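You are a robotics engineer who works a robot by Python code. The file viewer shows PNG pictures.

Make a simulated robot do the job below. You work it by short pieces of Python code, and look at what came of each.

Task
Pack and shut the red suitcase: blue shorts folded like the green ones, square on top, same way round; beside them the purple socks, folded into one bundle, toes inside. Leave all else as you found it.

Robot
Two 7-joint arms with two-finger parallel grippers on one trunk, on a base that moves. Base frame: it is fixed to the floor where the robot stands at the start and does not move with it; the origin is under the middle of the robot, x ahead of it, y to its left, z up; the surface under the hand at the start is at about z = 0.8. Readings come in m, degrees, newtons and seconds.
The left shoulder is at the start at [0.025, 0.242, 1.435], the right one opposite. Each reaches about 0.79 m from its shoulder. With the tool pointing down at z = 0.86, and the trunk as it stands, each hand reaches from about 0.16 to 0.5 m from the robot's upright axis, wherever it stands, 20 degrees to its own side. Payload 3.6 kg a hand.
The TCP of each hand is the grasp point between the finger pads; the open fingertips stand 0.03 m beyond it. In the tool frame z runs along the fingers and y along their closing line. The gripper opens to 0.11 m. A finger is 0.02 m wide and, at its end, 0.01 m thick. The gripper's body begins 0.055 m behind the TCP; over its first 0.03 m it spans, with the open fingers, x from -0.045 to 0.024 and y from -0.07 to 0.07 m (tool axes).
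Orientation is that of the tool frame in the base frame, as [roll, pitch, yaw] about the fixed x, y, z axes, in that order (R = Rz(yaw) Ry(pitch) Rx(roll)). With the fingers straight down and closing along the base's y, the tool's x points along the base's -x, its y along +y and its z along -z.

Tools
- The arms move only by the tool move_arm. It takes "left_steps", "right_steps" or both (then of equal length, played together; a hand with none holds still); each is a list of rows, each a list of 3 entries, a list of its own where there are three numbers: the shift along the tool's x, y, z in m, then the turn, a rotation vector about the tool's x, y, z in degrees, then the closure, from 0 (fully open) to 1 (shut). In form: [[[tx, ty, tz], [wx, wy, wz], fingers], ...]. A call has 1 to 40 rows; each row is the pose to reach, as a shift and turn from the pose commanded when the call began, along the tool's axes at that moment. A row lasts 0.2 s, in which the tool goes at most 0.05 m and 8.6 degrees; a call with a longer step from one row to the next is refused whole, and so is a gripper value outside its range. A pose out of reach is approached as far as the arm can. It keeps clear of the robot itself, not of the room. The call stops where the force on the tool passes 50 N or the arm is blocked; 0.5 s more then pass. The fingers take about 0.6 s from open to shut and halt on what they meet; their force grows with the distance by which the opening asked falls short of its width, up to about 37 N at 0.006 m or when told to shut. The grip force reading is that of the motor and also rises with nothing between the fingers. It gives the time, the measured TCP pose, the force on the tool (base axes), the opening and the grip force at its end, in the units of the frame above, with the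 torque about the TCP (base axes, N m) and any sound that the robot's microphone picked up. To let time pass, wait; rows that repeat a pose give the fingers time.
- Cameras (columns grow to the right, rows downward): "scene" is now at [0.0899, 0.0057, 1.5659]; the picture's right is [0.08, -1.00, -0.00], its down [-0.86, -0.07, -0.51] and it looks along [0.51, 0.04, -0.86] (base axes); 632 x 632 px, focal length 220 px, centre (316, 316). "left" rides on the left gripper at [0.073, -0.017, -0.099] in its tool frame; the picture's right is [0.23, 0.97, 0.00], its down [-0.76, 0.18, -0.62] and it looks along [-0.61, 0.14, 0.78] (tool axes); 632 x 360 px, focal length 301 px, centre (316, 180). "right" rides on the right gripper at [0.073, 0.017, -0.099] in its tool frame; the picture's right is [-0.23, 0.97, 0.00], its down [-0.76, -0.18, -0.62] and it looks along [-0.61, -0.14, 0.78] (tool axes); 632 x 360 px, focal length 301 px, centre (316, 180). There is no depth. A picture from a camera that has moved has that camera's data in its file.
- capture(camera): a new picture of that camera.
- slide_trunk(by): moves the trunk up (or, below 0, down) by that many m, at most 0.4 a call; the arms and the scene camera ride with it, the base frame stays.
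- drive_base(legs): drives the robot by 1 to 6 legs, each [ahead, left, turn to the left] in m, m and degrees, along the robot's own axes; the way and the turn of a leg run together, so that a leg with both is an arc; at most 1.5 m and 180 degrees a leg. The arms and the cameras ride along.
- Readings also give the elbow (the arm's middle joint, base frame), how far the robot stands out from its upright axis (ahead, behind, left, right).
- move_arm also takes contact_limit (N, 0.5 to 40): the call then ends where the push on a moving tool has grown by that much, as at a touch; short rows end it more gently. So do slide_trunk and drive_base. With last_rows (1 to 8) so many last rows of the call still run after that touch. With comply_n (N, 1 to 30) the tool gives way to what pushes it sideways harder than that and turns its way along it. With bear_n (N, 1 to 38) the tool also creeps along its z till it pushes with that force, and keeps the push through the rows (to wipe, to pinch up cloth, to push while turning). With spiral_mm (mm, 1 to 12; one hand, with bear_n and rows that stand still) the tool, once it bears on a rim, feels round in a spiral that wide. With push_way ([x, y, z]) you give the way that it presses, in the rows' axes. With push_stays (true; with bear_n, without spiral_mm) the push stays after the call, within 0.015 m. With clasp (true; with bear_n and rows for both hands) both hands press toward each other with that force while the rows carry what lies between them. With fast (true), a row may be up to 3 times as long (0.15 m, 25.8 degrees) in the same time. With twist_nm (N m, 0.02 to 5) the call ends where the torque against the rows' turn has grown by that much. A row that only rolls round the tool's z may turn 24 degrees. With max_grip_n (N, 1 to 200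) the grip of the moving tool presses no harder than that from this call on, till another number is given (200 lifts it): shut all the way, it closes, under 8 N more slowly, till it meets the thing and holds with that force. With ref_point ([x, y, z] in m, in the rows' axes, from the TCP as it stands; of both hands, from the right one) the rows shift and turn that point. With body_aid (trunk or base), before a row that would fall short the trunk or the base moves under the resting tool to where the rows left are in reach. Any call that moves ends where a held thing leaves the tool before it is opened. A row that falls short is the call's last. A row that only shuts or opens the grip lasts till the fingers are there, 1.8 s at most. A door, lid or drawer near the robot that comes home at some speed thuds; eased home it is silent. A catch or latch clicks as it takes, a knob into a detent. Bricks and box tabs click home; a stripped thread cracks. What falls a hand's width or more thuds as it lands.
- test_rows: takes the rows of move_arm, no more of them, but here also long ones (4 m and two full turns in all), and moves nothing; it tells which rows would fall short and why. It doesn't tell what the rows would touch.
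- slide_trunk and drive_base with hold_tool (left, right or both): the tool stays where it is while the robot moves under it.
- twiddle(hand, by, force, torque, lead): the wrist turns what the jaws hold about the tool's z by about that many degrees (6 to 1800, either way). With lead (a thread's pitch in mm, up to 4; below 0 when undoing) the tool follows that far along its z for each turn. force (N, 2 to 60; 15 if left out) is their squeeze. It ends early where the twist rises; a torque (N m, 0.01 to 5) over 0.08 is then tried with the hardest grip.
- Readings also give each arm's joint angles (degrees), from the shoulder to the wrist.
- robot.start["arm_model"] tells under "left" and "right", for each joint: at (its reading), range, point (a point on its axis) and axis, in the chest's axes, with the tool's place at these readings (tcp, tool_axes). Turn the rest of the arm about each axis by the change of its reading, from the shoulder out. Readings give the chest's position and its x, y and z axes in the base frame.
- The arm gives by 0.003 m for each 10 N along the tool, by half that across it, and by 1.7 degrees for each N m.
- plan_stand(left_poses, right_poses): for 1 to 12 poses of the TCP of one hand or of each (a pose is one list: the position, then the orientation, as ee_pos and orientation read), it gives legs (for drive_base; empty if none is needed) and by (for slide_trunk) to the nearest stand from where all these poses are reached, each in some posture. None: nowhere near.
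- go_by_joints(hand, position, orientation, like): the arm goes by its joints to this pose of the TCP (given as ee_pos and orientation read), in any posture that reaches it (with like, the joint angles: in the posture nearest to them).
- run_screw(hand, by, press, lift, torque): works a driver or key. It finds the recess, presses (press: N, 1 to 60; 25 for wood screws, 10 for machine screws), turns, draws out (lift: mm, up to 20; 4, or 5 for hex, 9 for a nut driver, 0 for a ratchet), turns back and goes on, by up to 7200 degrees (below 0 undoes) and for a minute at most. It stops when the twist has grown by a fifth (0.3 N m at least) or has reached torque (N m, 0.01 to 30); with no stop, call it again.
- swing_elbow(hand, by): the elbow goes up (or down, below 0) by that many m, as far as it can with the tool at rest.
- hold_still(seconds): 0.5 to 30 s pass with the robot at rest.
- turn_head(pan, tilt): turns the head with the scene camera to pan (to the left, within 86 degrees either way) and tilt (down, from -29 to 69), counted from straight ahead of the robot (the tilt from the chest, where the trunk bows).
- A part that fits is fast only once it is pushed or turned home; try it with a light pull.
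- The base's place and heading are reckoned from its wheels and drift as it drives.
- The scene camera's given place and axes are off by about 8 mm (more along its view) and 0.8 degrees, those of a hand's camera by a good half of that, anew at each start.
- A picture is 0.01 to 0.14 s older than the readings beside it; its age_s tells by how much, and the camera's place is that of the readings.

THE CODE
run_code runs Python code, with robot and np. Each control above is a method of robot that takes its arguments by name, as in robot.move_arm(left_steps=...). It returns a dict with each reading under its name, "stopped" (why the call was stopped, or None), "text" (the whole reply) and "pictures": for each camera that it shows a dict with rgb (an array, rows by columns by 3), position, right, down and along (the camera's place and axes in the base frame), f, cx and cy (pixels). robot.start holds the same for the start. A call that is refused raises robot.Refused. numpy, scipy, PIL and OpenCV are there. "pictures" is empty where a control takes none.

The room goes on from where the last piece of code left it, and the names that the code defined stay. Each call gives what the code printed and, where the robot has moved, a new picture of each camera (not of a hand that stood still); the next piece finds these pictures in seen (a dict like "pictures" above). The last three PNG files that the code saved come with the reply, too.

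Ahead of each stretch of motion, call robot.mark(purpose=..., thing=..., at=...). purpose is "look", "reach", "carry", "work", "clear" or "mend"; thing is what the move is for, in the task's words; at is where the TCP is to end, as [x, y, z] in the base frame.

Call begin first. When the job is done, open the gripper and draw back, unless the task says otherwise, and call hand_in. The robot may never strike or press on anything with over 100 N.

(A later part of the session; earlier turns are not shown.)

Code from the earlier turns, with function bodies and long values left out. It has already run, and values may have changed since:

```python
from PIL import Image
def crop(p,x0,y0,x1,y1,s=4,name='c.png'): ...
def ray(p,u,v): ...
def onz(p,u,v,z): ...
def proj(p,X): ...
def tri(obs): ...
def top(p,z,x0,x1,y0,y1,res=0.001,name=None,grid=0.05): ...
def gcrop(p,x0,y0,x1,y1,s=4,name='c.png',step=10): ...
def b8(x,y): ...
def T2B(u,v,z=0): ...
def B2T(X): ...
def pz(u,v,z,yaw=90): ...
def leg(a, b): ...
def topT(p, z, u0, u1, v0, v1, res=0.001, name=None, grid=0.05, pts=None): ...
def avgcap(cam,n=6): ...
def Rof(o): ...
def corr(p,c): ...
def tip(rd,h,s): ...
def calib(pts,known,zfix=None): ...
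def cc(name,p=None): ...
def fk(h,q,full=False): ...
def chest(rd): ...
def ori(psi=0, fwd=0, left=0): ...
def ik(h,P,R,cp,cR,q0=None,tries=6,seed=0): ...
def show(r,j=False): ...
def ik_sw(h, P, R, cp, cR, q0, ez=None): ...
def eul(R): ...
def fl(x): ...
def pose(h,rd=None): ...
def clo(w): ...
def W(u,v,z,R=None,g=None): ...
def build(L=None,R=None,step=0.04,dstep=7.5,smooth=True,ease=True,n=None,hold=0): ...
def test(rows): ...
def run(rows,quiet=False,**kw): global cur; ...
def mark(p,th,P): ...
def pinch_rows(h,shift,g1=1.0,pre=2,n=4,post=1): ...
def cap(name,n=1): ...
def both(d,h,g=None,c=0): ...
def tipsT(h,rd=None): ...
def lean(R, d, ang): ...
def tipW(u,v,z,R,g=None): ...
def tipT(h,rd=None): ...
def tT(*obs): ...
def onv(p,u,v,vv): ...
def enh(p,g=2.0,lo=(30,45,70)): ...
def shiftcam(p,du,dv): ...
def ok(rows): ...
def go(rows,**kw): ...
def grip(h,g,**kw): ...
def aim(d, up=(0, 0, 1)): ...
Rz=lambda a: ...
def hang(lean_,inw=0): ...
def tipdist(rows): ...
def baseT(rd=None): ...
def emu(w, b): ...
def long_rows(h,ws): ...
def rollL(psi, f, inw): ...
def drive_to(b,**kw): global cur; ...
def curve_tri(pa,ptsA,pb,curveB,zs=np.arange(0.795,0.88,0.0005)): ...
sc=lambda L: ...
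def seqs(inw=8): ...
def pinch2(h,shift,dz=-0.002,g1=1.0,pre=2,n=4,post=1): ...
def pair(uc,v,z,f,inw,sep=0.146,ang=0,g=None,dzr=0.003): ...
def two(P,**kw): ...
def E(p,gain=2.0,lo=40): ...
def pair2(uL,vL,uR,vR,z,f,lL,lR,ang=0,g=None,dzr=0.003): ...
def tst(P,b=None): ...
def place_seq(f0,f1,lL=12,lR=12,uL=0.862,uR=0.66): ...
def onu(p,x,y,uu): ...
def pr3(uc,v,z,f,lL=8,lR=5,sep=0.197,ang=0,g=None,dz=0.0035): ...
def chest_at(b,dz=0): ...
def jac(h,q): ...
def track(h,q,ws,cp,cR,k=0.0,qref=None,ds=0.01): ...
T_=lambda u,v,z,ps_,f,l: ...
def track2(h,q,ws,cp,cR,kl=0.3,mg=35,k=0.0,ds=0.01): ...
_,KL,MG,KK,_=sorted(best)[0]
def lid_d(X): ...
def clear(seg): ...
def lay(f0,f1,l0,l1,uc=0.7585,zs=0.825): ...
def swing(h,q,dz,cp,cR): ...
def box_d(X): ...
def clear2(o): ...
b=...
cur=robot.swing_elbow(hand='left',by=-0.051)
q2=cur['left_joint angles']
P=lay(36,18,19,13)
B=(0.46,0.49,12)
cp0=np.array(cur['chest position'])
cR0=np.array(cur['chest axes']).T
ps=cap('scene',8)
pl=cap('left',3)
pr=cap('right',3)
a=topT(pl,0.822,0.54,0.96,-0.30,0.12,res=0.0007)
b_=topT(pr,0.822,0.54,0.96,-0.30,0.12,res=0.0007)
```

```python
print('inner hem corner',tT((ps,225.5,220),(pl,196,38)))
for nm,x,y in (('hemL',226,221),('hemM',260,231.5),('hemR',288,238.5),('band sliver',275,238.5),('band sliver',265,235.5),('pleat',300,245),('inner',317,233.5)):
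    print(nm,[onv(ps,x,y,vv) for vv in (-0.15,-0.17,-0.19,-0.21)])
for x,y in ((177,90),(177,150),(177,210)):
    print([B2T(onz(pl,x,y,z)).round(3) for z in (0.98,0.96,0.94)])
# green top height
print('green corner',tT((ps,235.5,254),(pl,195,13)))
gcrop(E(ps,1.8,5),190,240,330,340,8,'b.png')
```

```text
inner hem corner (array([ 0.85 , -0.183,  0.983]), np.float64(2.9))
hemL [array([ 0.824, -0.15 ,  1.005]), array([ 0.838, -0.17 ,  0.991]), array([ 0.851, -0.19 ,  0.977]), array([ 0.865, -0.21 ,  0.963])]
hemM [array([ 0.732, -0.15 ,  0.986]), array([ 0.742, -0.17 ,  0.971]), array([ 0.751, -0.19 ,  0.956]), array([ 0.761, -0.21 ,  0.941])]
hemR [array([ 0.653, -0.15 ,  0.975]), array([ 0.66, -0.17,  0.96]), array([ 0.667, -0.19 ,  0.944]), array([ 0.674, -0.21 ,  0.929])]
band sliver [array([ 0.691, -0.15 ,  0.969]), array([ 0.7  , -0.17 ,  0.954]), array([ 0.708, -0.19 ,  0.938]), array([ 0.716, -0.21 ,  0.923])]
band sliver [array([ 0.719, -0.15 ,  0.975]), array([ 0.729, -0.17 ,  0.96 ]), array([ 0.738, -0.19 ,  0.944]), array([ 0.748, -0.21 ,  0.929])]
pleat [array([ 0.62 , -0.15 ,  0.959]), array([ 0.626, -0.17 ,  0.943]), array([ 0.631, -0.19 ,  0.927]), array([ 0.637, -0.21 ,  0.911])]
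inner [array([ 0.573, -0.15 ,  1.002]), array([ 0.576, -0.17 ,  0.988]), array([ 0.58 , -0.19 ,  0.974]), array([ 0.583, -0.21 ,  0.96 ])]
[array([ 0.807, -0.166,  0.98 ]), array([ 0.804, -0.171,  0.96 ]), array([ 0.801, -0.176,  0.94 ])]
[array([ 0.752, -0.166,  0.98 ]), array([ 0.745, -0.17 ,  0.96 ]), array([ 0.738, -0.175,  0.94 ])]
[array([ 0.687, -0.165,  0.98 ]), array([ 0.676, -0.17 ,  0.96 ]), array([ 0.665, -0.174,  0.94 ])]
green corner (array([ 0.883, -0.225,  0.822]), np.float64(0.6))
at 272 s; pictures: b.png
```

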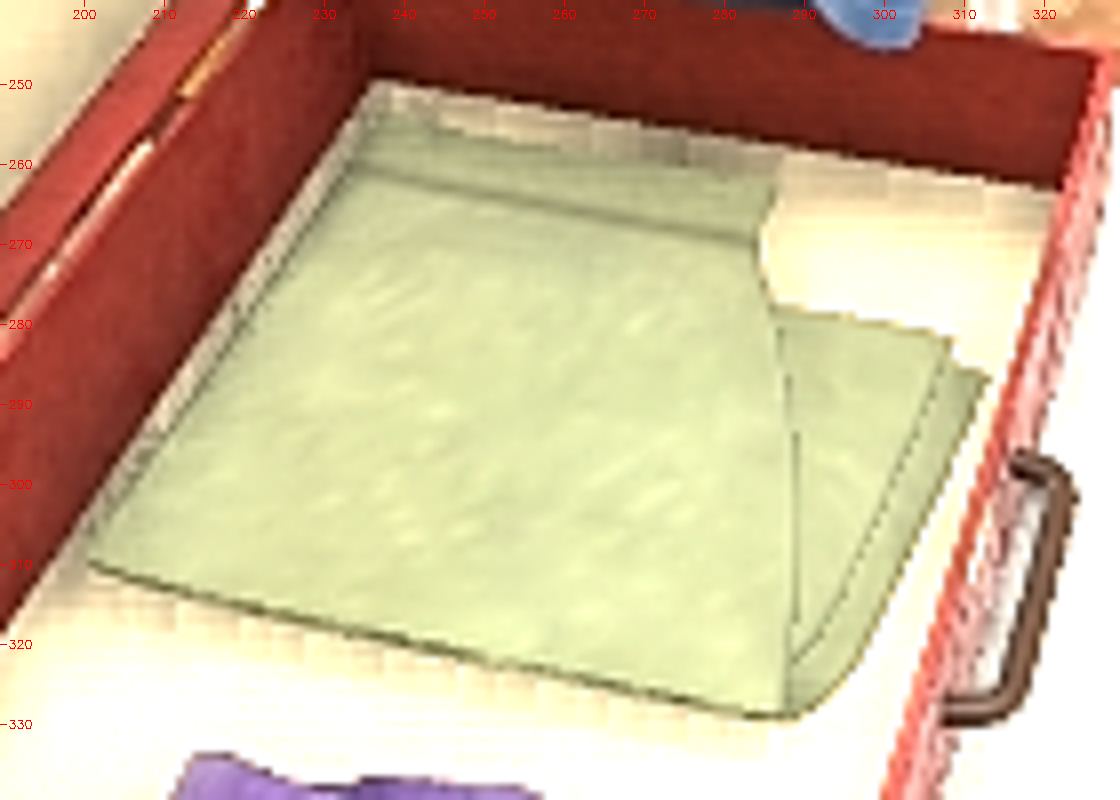

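```python
PA=[pr3(0.750,-0.202,1.10,35,18,18,0.198,2.5,dz=0.006),pr3(0.753,-0.204,1.042,35,18,18,0.198,2.5,dz=0.012),pr3(0.754,-0.181,1.002,32,17,17,0.197,2.5,dz=0.02)]
PB=[pr3(0.755,-0.137,0.988,29,16,16,0.197,3,dz=0.018),pr3(0.757,-0.098,0.958,26,15,15,0.198,3,dz=0.012),pr3(0.758,-0.06,0.92,23,14,14,0.198,3.5,dz=0.007),pr3(0.759,-0.026,0.877,20,13,13,0.198,4),pr3(0.760,-0.002,0.848,18,12,12,0.198,4)]
o=track2('left',cur['left_joint angles'],[p[0] for p in PA+PB],cp0,cR0,KL,MG,KK)
print(clear2(o),[s[-1][1][3].round(2).tolist() for s in o]);print(tst(PA+PB))
mark('carry','blue shorts: onto the green shorts',PB[-1][0][0])
r=go(two(PA,step=0.02,dstep=4))
print(tipT('left'),tipT('right'))
ps=cap('scene',8);pl=cap('left',3); pr=cap('right',3)
gcrop(E(ps,2.0,5),190,180,340,340,7,'b.png')
im=np.vstack([pl['rgb'],pr['rgb']]);Image.fromarray(im).resize((1264,1440),Image.BICUBIC).save('c.png')
```

```text
[0.086 0.116] [[0.81, 0.18, 1.15], [0.81, 0.19, 1.12], [0.82, 0.21, 1.1], [0.83, 0.23, 1.06], [0.84, 0.26, 1.04], [0.85, 0.29, 1.01], [0.86, 0.31, 0.99], [0.86, 0.34, 0.98]]
every row is in reach
left [ 0.8435 -0.1692  1.0263] z [ 0.28 -0.52 -0.81] y [-0.12 -0.85  0.51] F [-2.4, 1.0, 0.1] w 0.0096 gf 34.7 elbow [0.82 0.21 1.09] 
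right [ 0.6475 -0.1606  1.0447] z [ 0.28 -0.52 -0.81] y [ 0.12  0.85 -0.51] F [1.9, -1.3, -1.9] w 0.0104 gf 36.6 elbow [0.34 0.09 1.2 ] 
clock 274.6 stopped None base [0.458 0.485] -78.8 chest [0.466 0.443 1.222] out [0.75, 0.29, 0.37, 0.3]
["left joints allow a turn about the tool's z of: [130.0, -270.0]", "right joints allow a turn about the tool's z of: [40.0, -320.0]"]
[ 0.85179641 -0.18490666  1.00211578] [ 0.65582399 -0.17627817  1.02050251]
at 275 s; pictures: scene, right, left, b.png, c.png
```

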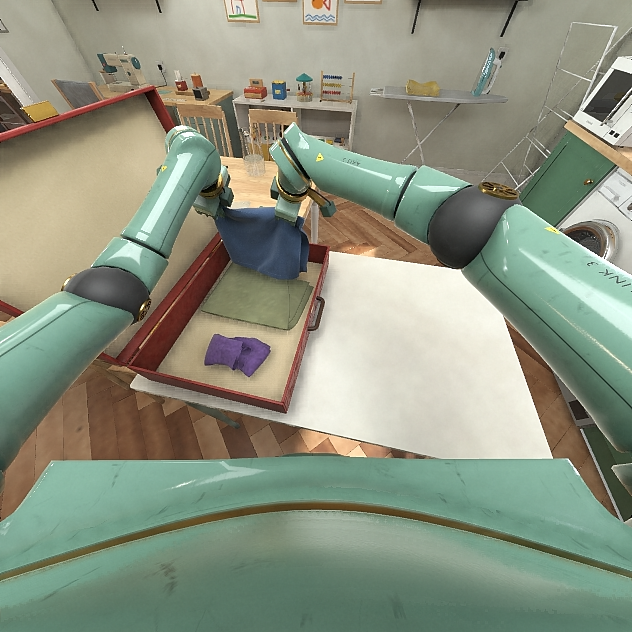

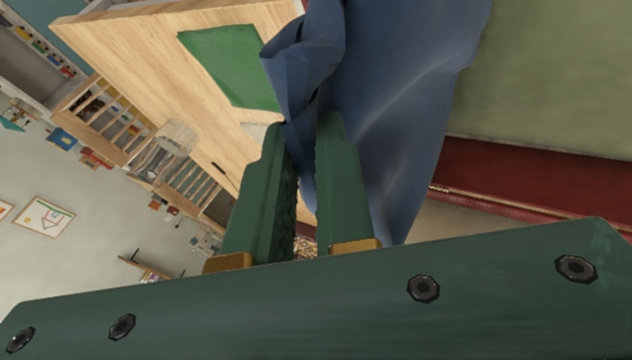

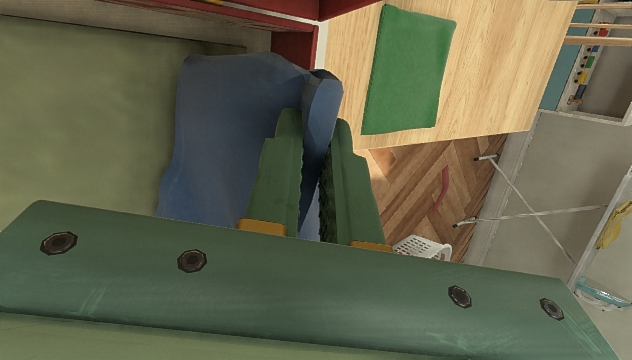

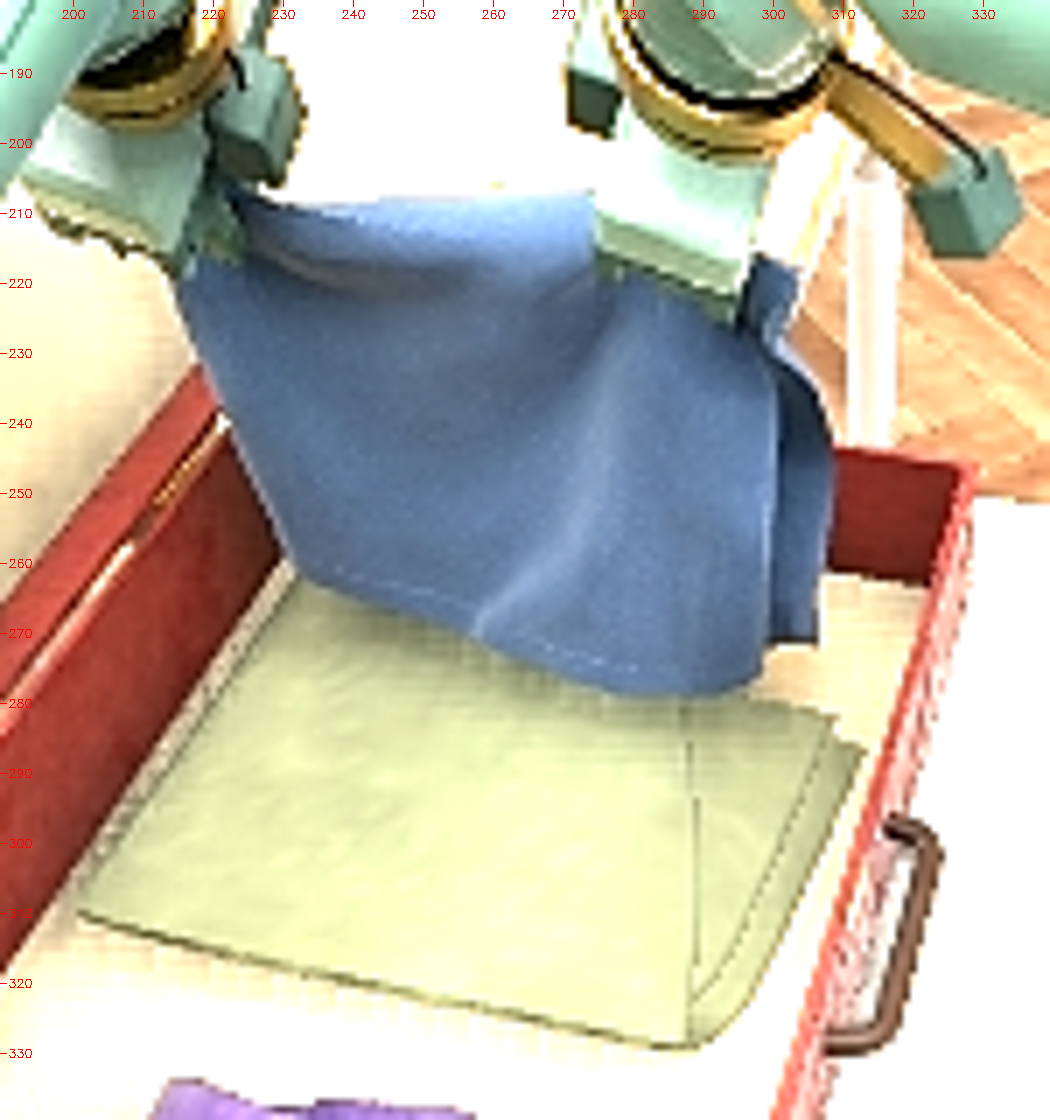

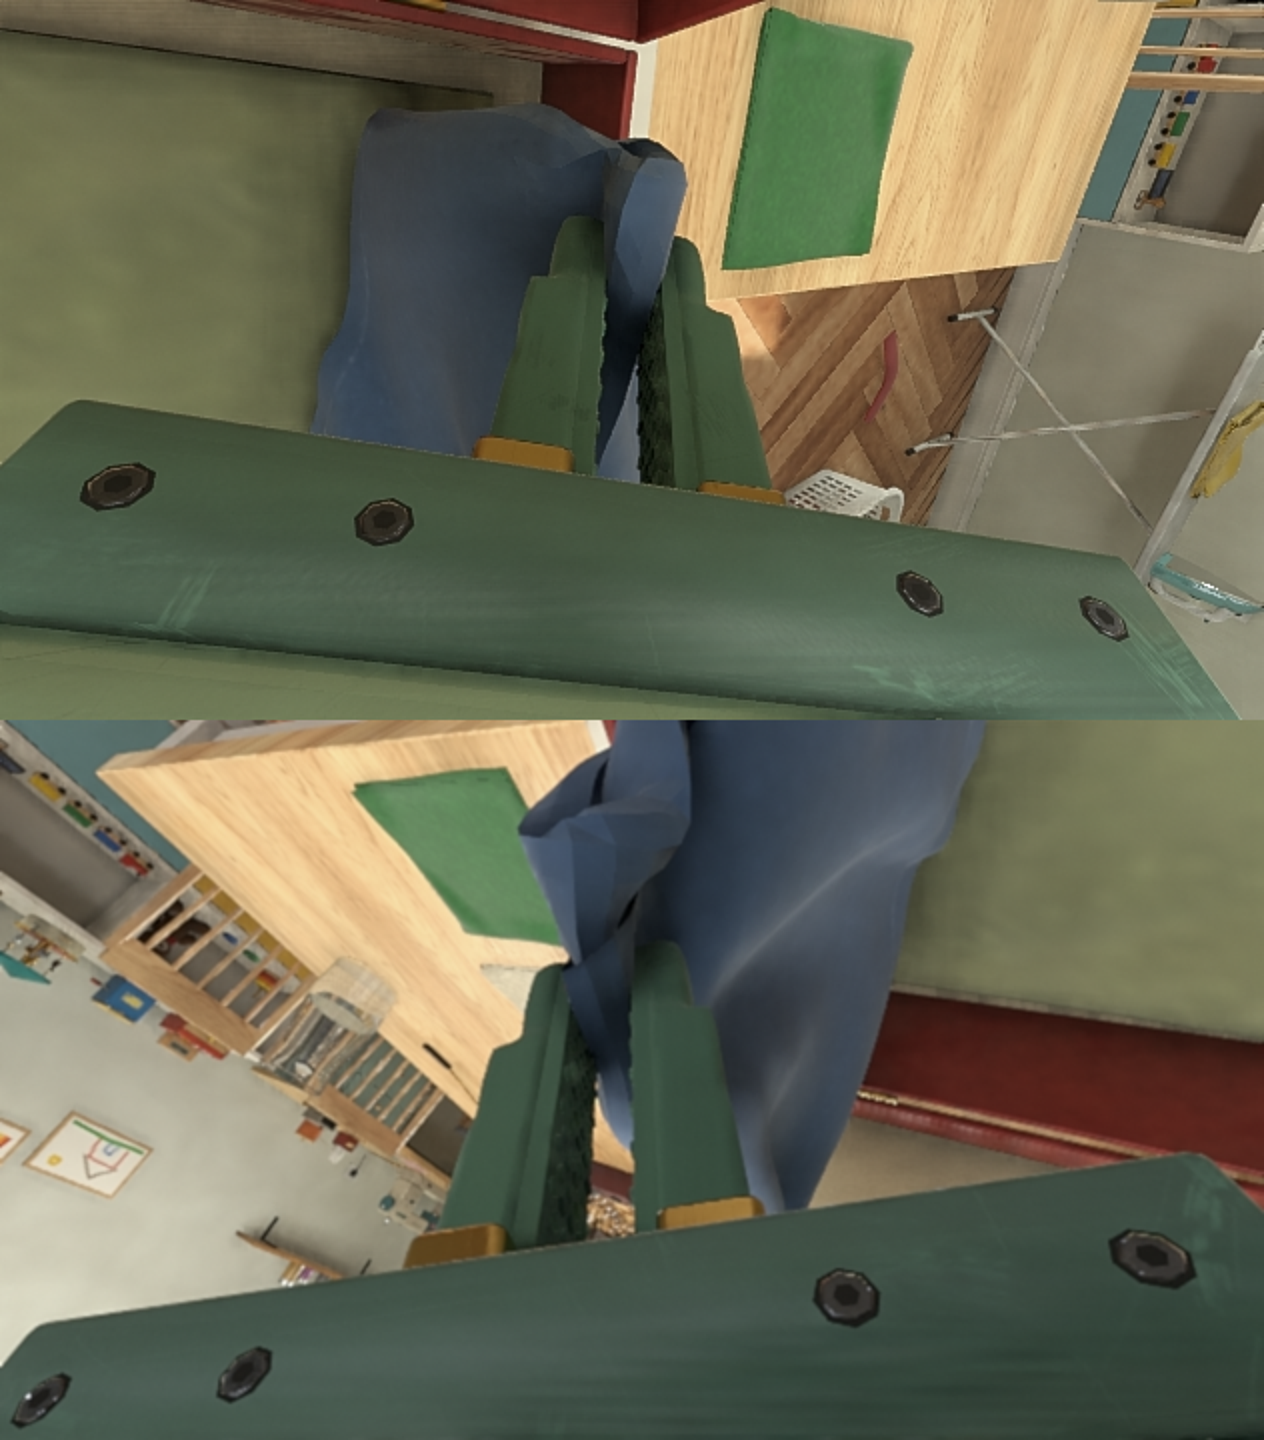

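```python
hemS=[(190+x/7-.5,180+y/7-.5) for x,y in [(295,565),(320,585),(400,610),(480,640),(550,672),(620,695),(690,697),(745,686),(762,665)]]
print(curve_tri(pl,[(185,58),(177,90),(175,130),(169,165),(159,190),(156,212)],ps,hemS,zs=np.arange(0.80,0.92,0.0005)))
print(curve_tri(pr,[(489,15),(476,45),(470,65),(457,75),(447,125)],ps,hemS,zs=np.arange(0.80,0.92,0.0005)))
print([onv(ps,306,271,vv) for vv in (-0.14,-0.16,-0.18,-0.2)])
```

```text
[[ 0.87  -0.163  0.844  1.602]
 [ 0.844 -0.154  0.846  0.079]
 [ 0.81  -0.151  0.842  0.061]
 [ 0.778 -0.144  0.841  0.059]
 [ 0.757 -0.133  0.847  0.056]
 [ 0.732 -0.129  0.84   0.068]]
[[ 0.718 -0.127  0.838  0.097]
 [ 0.744 -0.135  0.839  0.011]
 [ 0.761 -0.137  0.843  0.051]
 [ 0.781 -0.15   0.834  0.116]
 [ 0.844 -0.156  0.844  0.088]]
[array([ 0.603, -0.14 ,  0.873]), array([ 0.608, -0.16 ,  0.853]), array([ 0.613, -0.18 ,  0.833]), array([ 0.618, -0.2  ,  0.813])]
at 275 s; pictures: none, as the robot has not moved
```

```python
PB=[pr3(0.755,-0.137,0.987,30,16.5,16.5,0.197,3,dz=0.017),pr3(0.757,-0.099,0.962,27,15.5,15.5,0.197,3,dz=0.011),pr3(0.758,-0.070,0.934,24,14.5,14.5,0.197,3.3,dz=0.008),pr3(0.7585,-0.055,0.916,23,14,14,0.197,3.5,dz=0.007)]
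rows=dict(left_steps=long_rows('left',[p[0] for p in PB]),right_steps=long_rows('right',[p[1] for p in PB]))
r=go(rows)
print(tipT('left'),tipT('right'))
ps=cap('scene',8);pl=cap('left',3); pr=cap('right',3)
gcrop(E(ps,2.0,5),180,200,340,350,7,'b.png')
im=np.vstack([pl['rgb'],pr['rgb']]);Image.fromarray(im).resize((1264,1440),Image.BICUBIC).save('c.png')
topT(E(ps,1.6,20),0.835,0.54,0.96,-0.28,0.16,res=0.0006,name='a.png')
```

```text
left [ 0.8499 -0.0502  0.9425] z [ 0.23 -0.39 -0.89] y [-0.11 -0.92  0.37] F [-1.0, 0.7, 0.0] w 0.0096 gf 34.1 elbow [0.85 0.29 1.01] 
right [ 0.6532 -0.0374  0.9509] z [ 0.24 -0.39 -0.89] y [ 0.11  0.92 -0.37] F [1.3, -0.7, -0.4] w 0.0106 gf 36.2 elbow [0.32 0.09 1.15] 
clock 276.0 stopped None base [0.458 0.485] -78.8 chest [0.466 0.443 1.222] out [0.63, 0.29, 0.42, 0.3]
["left joints allow a turn about the tool's z of: [140.0, -220.0]", "right joints allow a turn about the tool's z of: [20.0, -350.0]"]
[ 0.85695123 -0.06186104  0.91575444] [ 0.6602527  -0.04912524  0.92419899]
at 276 s; pictures: scene, right, left, b.png, c.png, a.png
```

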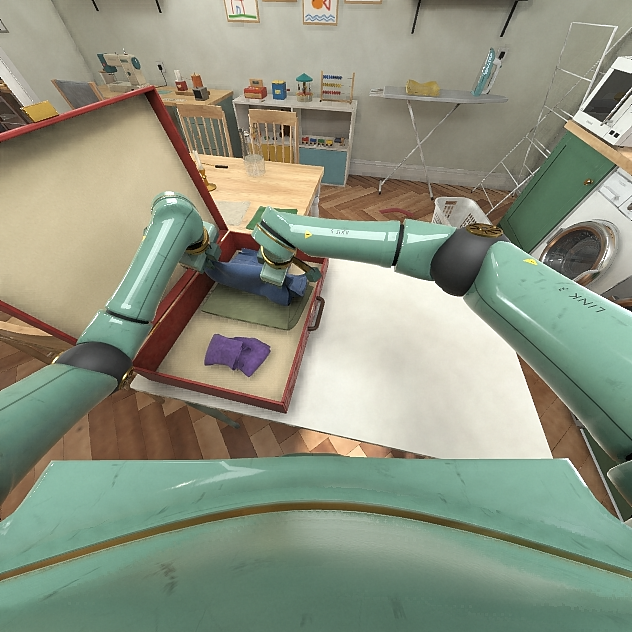

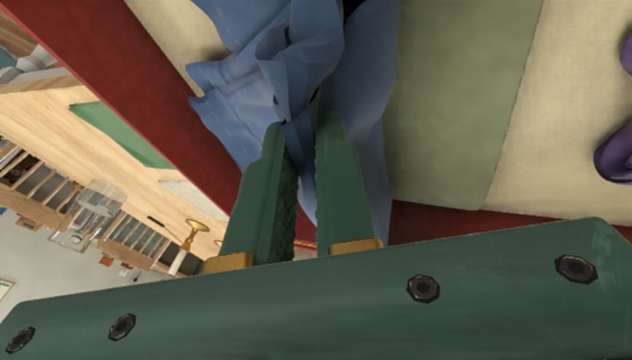

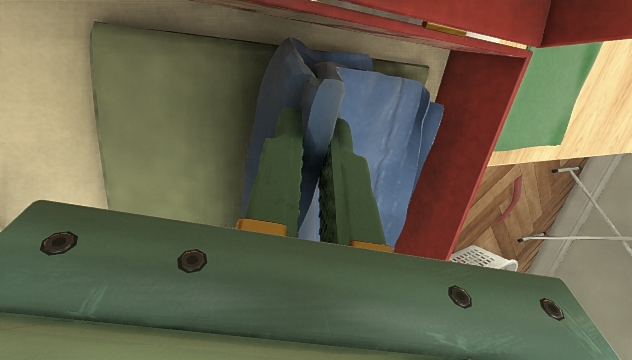

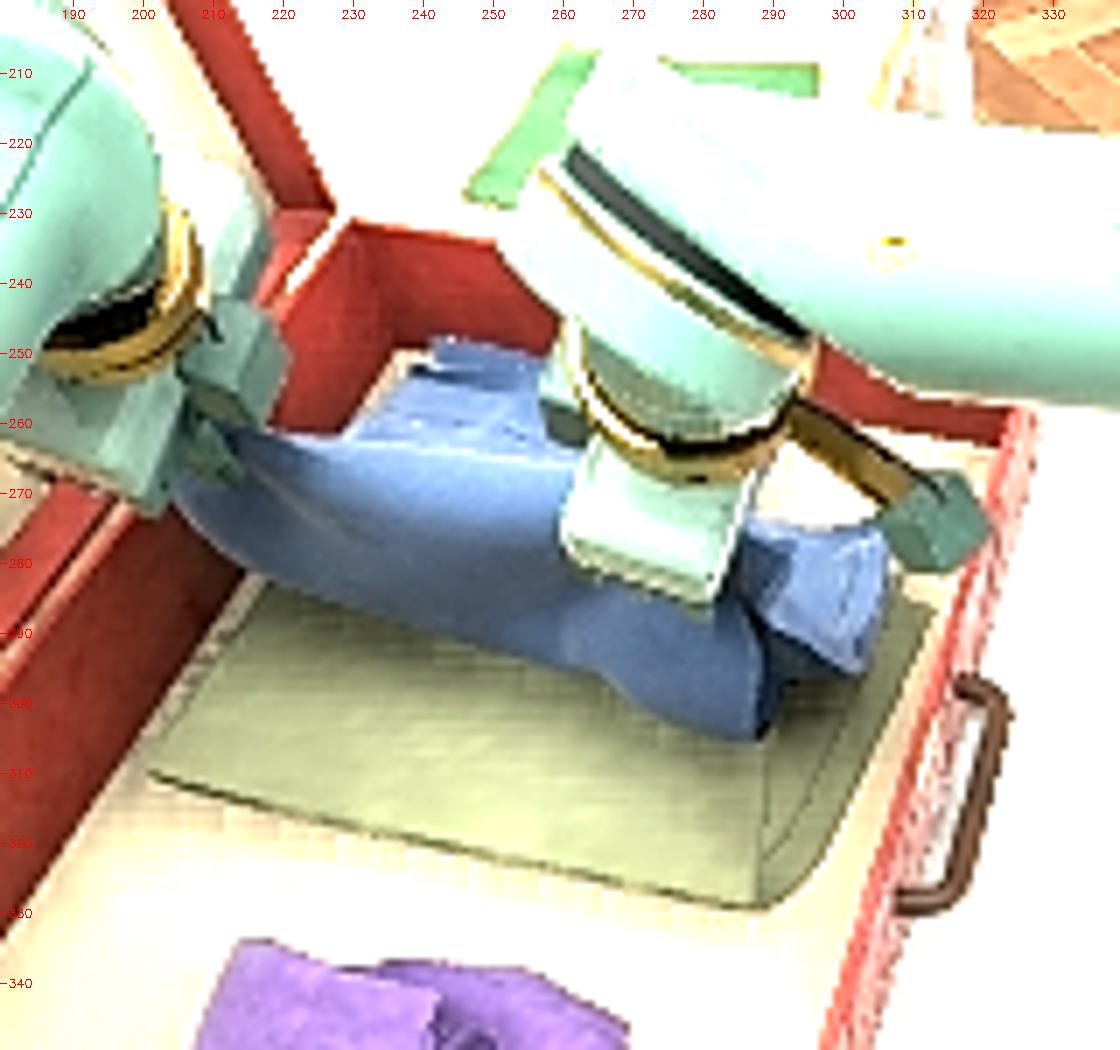

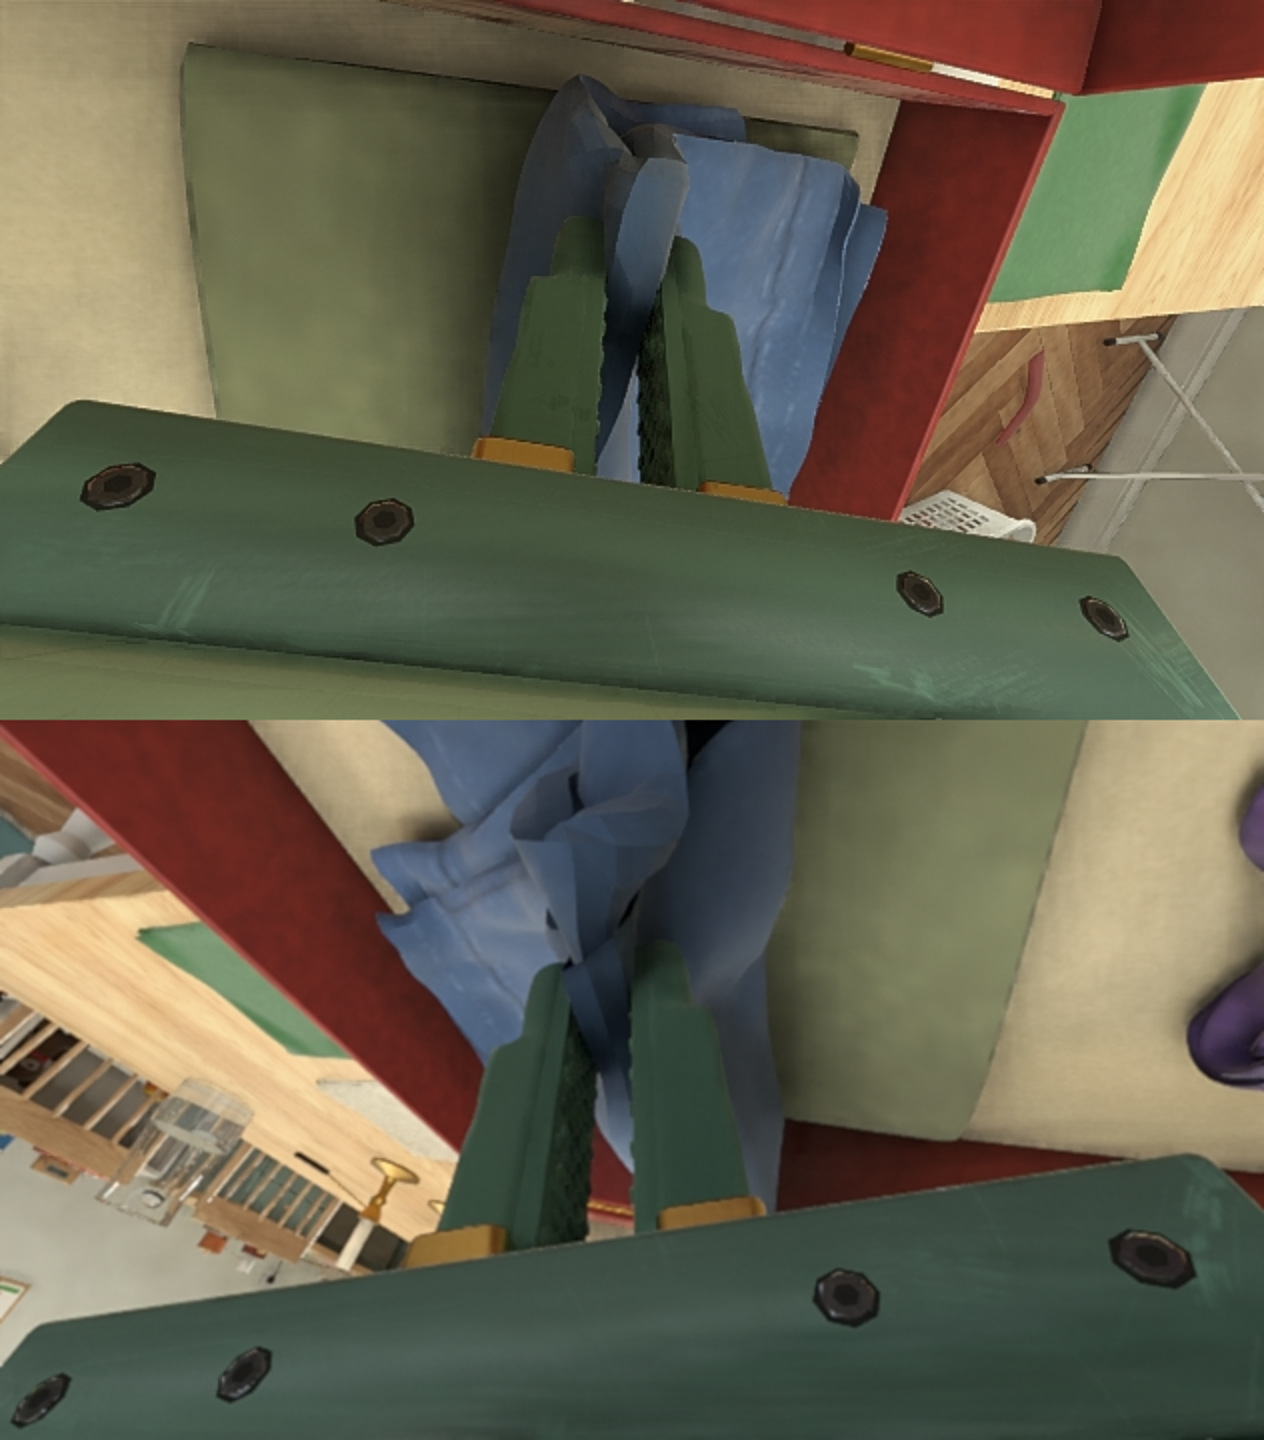

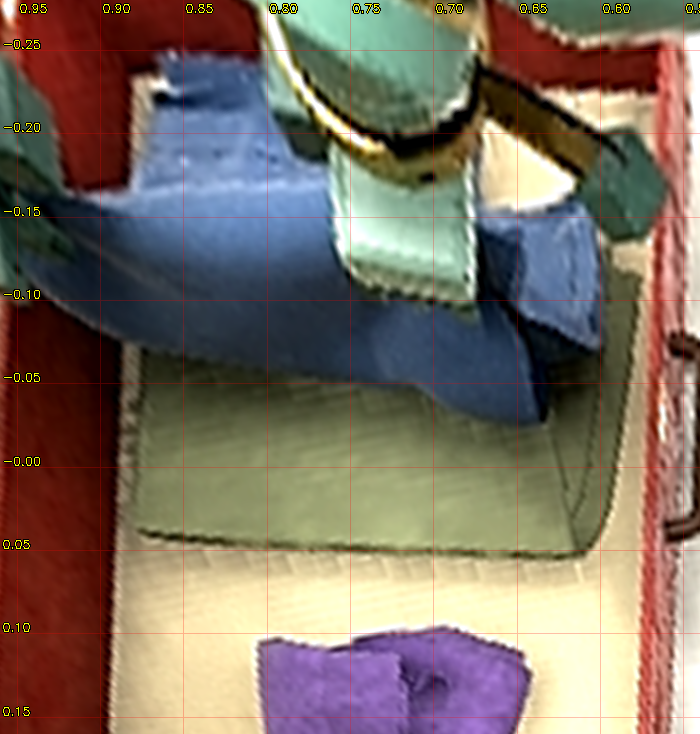

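```python
a=topT(pl,0.83,0.70,0.94,-0.30,0.10,res=0.0005,grid=0.02)
b_=topT(pr,0.83,0.56,0.80,-0.30,0.10,res=0.0005,grid=0.02)
Image.fromarray(np.hstack([a,b_])).save('a.png')
S=lambda x,y:(180+x/7-.5,200+y/7-.5)
print('band inner corner',tT((ps,*S(437,340)),(pl,443,105)))
print('band outer corner',tT((ps,*S(412,368)),(pl,424,86)))
```

```text
band inner corner (array([ 0.853, -0.227,  0.848]), np.float64(2.6))
band outer corner (array([ 0.866, -0.215,  0.835]), np.float64(5.4))
at 276 s; pictures: a.png
```

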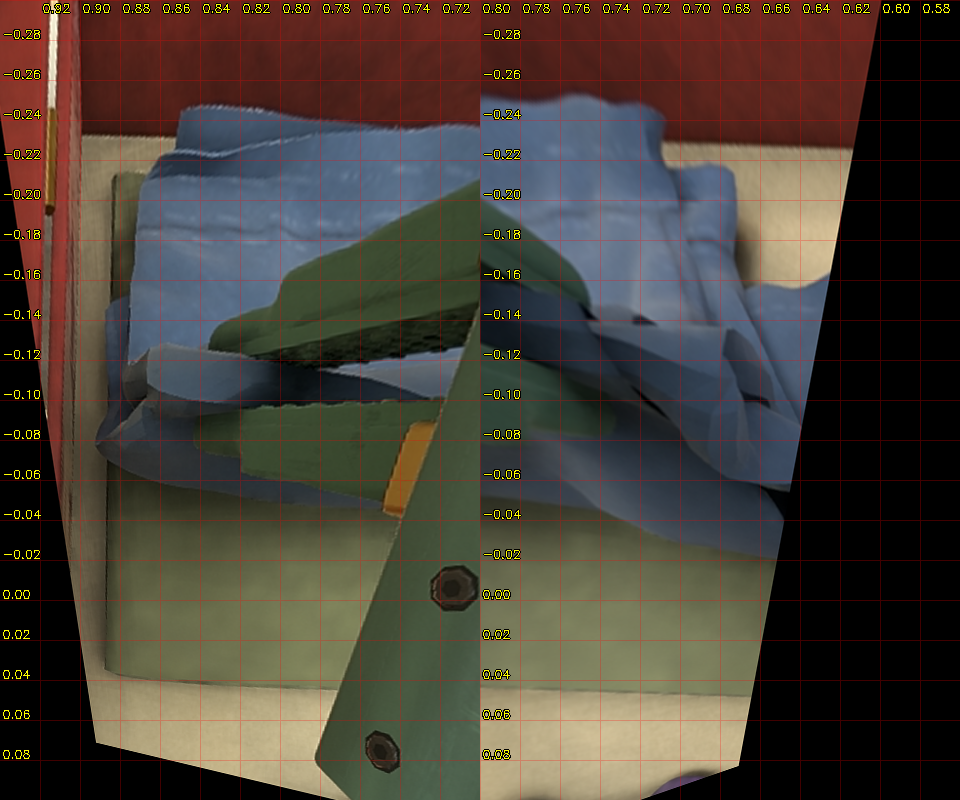

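```python
PC=[pr3(0.760,-0.026,0.882,21,13.5,13,0.197,3.7,dz=0.005),pr3(0.762,-0.002,0.851,19,13,12,0.197,4)]
o=track2('left',cur['left_joint angles'],[p[0] for p in PC],cp0,cR0,KL,MG,KK);print(clear2(o))
r=go(two(PC,step=0.02,dstep=4))
print(tipT('left'),tipT('right'))
ps=cap('scene',8);pl=cap('left',3); pr=cap('right',3)
gcrop(E(ps,2.0,5),180,220,340,370,7,'b.png')
im=np.vstack([pl['rgb'],pr['rgb']]);Image.fromarray(im).resize((1264,1440),Image.BICUBIC).save('c.png')
a=topT(pl,0.835,0.70,0.94,-0.30,0.10,res=0.0005,grid=0.02)
b_=topT(pr,0.835,0.56,0.80,-0.30,0.10,res=0.0005,grid=0.02)
Image.fromarray(np.hstack([a,b_])).save('a.png')
```

```text
[0.087 0.115]
left [0.8534 0.0013 0.879 ] z [ 0.22 -0.33 -0.92] y [-0.11 -0.95  0.31] F [-1.1, 0.4, -0.1] w 0.0096 gf 34.6 elbow [0.86 0.34 0.98] 
right [0.6567 0.015  0.8825] z [ 0.21 -0.32 -0.92] y [ 0.1   0.95 -0.31] F [1.2, -1.1, 0.5] w 0.0106 gf 35.9 elbow [0.33 0.1  1.11] 
clock 277.8 stopped None base [0.458 0.485] -78.8 chest [0.466 0.443 1.222] out [0.59, 0.29, 0.44, 0.3]
["left joints allow a turn about the tool's z of: [140.0, -180.0]", "right joints allow a turn about the tool's z of: [10.0, -360.0]"]
[ 0.86001193 -0.00842784  0.85142358] [0.66292988 0.00531776 0.85480689]
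at 278 s; pictures: scene, right, left, b.png, c.png, a.png
```

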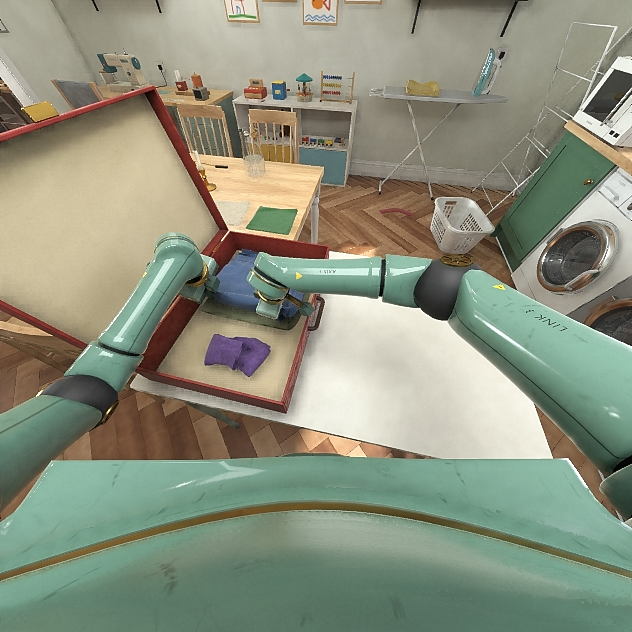

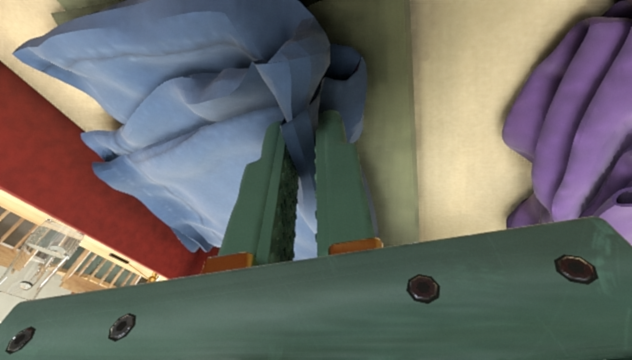

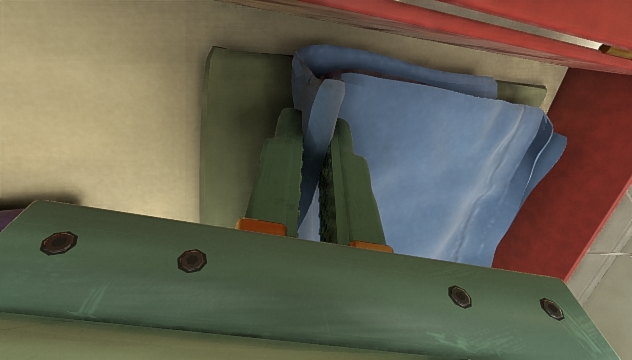

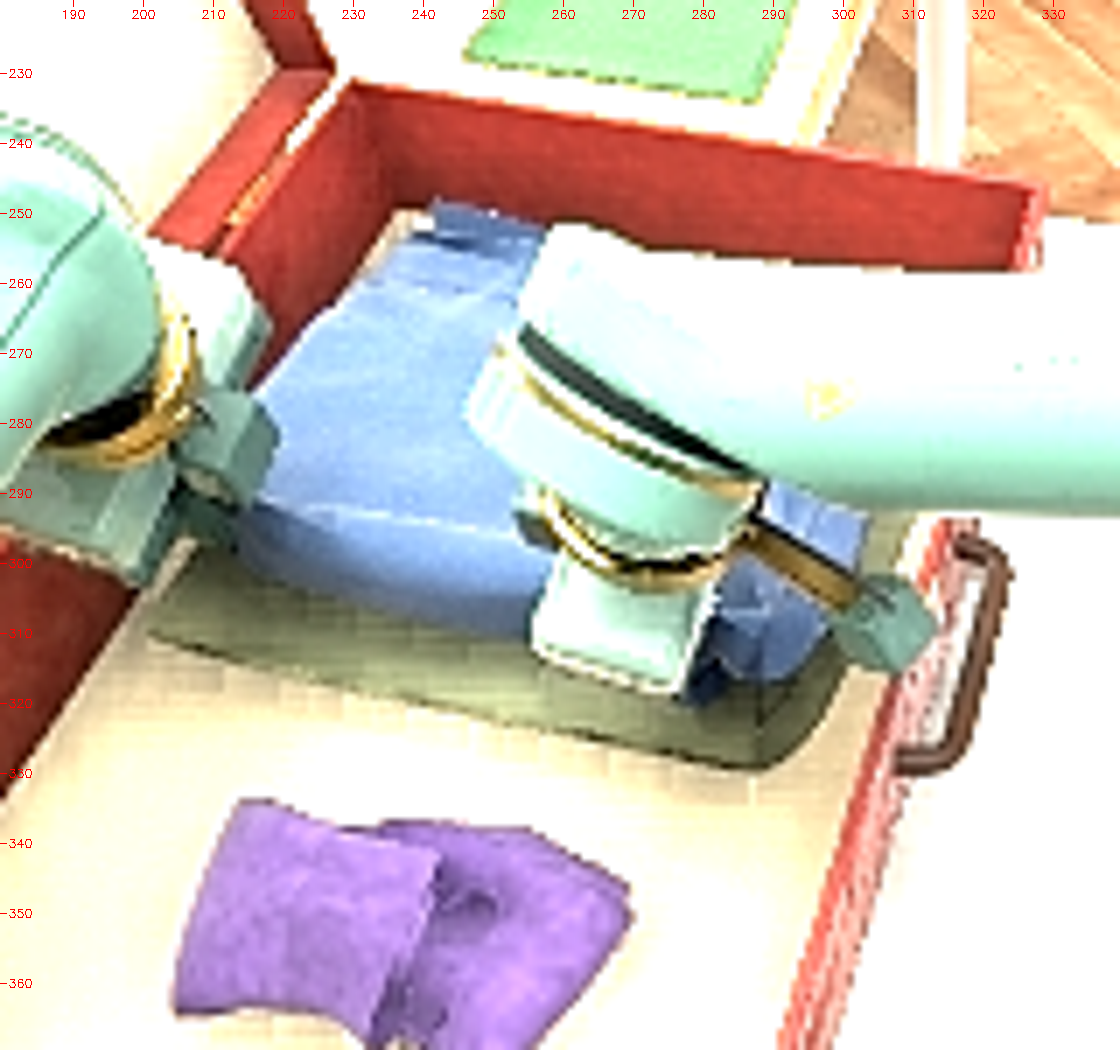

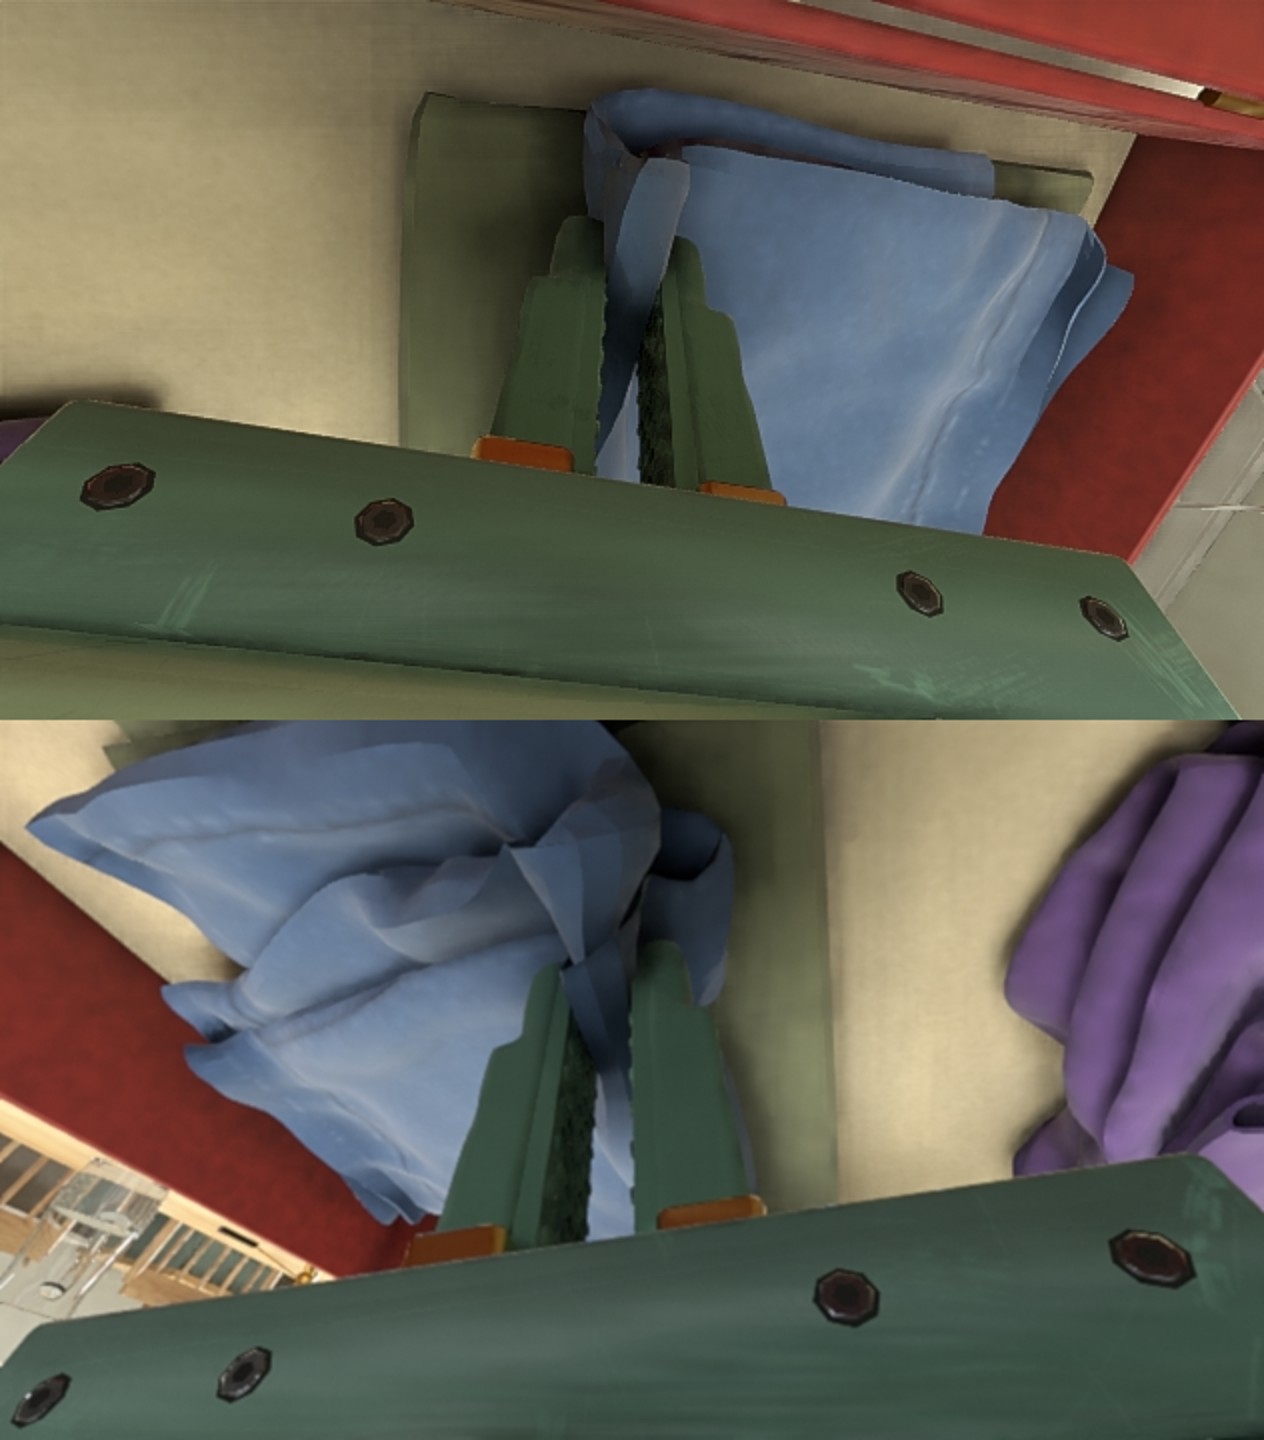

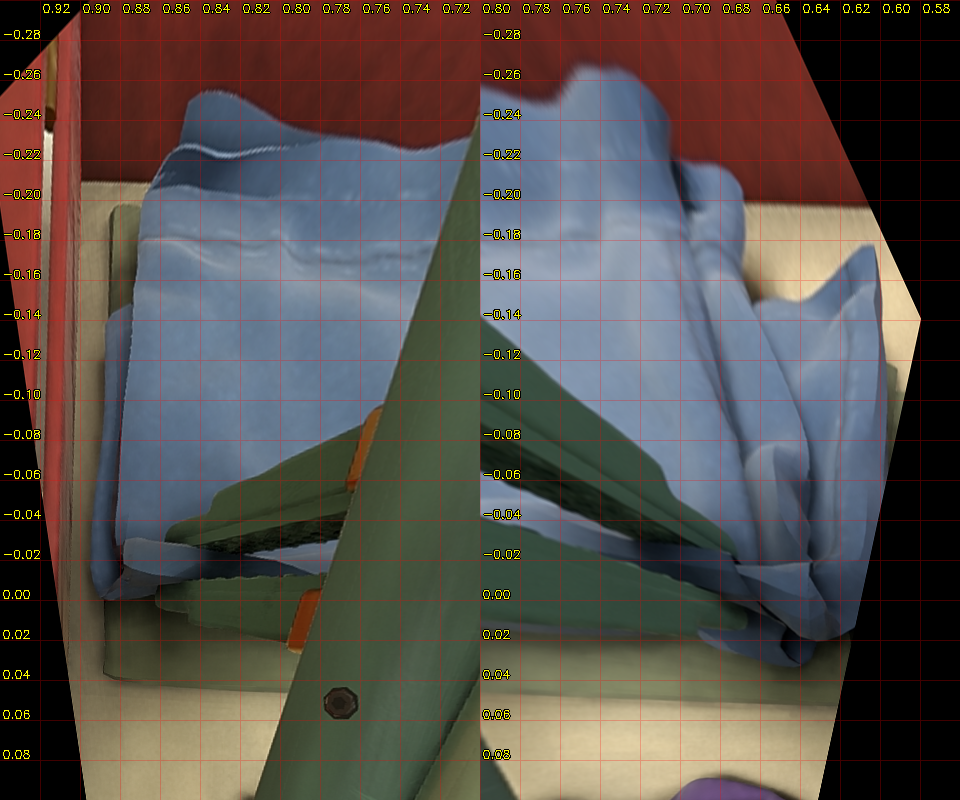

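```python
g1=clo(0.036)
mark('clear','blue shorts: let go',T2B(0.84,0.03,0.97))
w=pr3(0.762,0.004,0.849,19,13,12,0.197,4,g=g1)
rows=two([w],n=2,ease=False,hold=2)
r=go(rows,quiet=True)
P=[pr3(0.763,0.028,0.854,17,13,12,0.197,4,g=g1),pr3(0.762,0.042,0.885,15,13,12,0.197,4,g=g1),pr3(0.745,0.02,0.975,15,13,10,0.21,3,g=clo(0.06))]
o=track2('left',cur['left_joint angles'],[p[0] for p in P],cp0,cR0,KL,MG,KK);print(clear2(o),o[-1][-1][1][3].round(2))
if clear2(o)[0]>0.075:
    r=go(two(P,step=0.022,dstep=4))
    ps=cap('scene',8);pl=cap('left',3); pr=cap('right',3)
    im=np.vstack([pl['rgb'],pr['rgb']]);Image.fromarray(im).resize((1264,1440),Image.BICUBIC).save('c.png')
    a=topT(pl,0.84,0.56,0.94,-0.30,0.10,res=0.0006)
    b_=topT(pr,0.84,0.56,0.94,-0.30,0.10,res=0.0006)
    Image.fromarray(np.hstack([a,b_])).save('a.png')
```

```text
[0.056 0.116] [0.9  0.3  1.04]
at 279 s; pictures: scene, right, left
```

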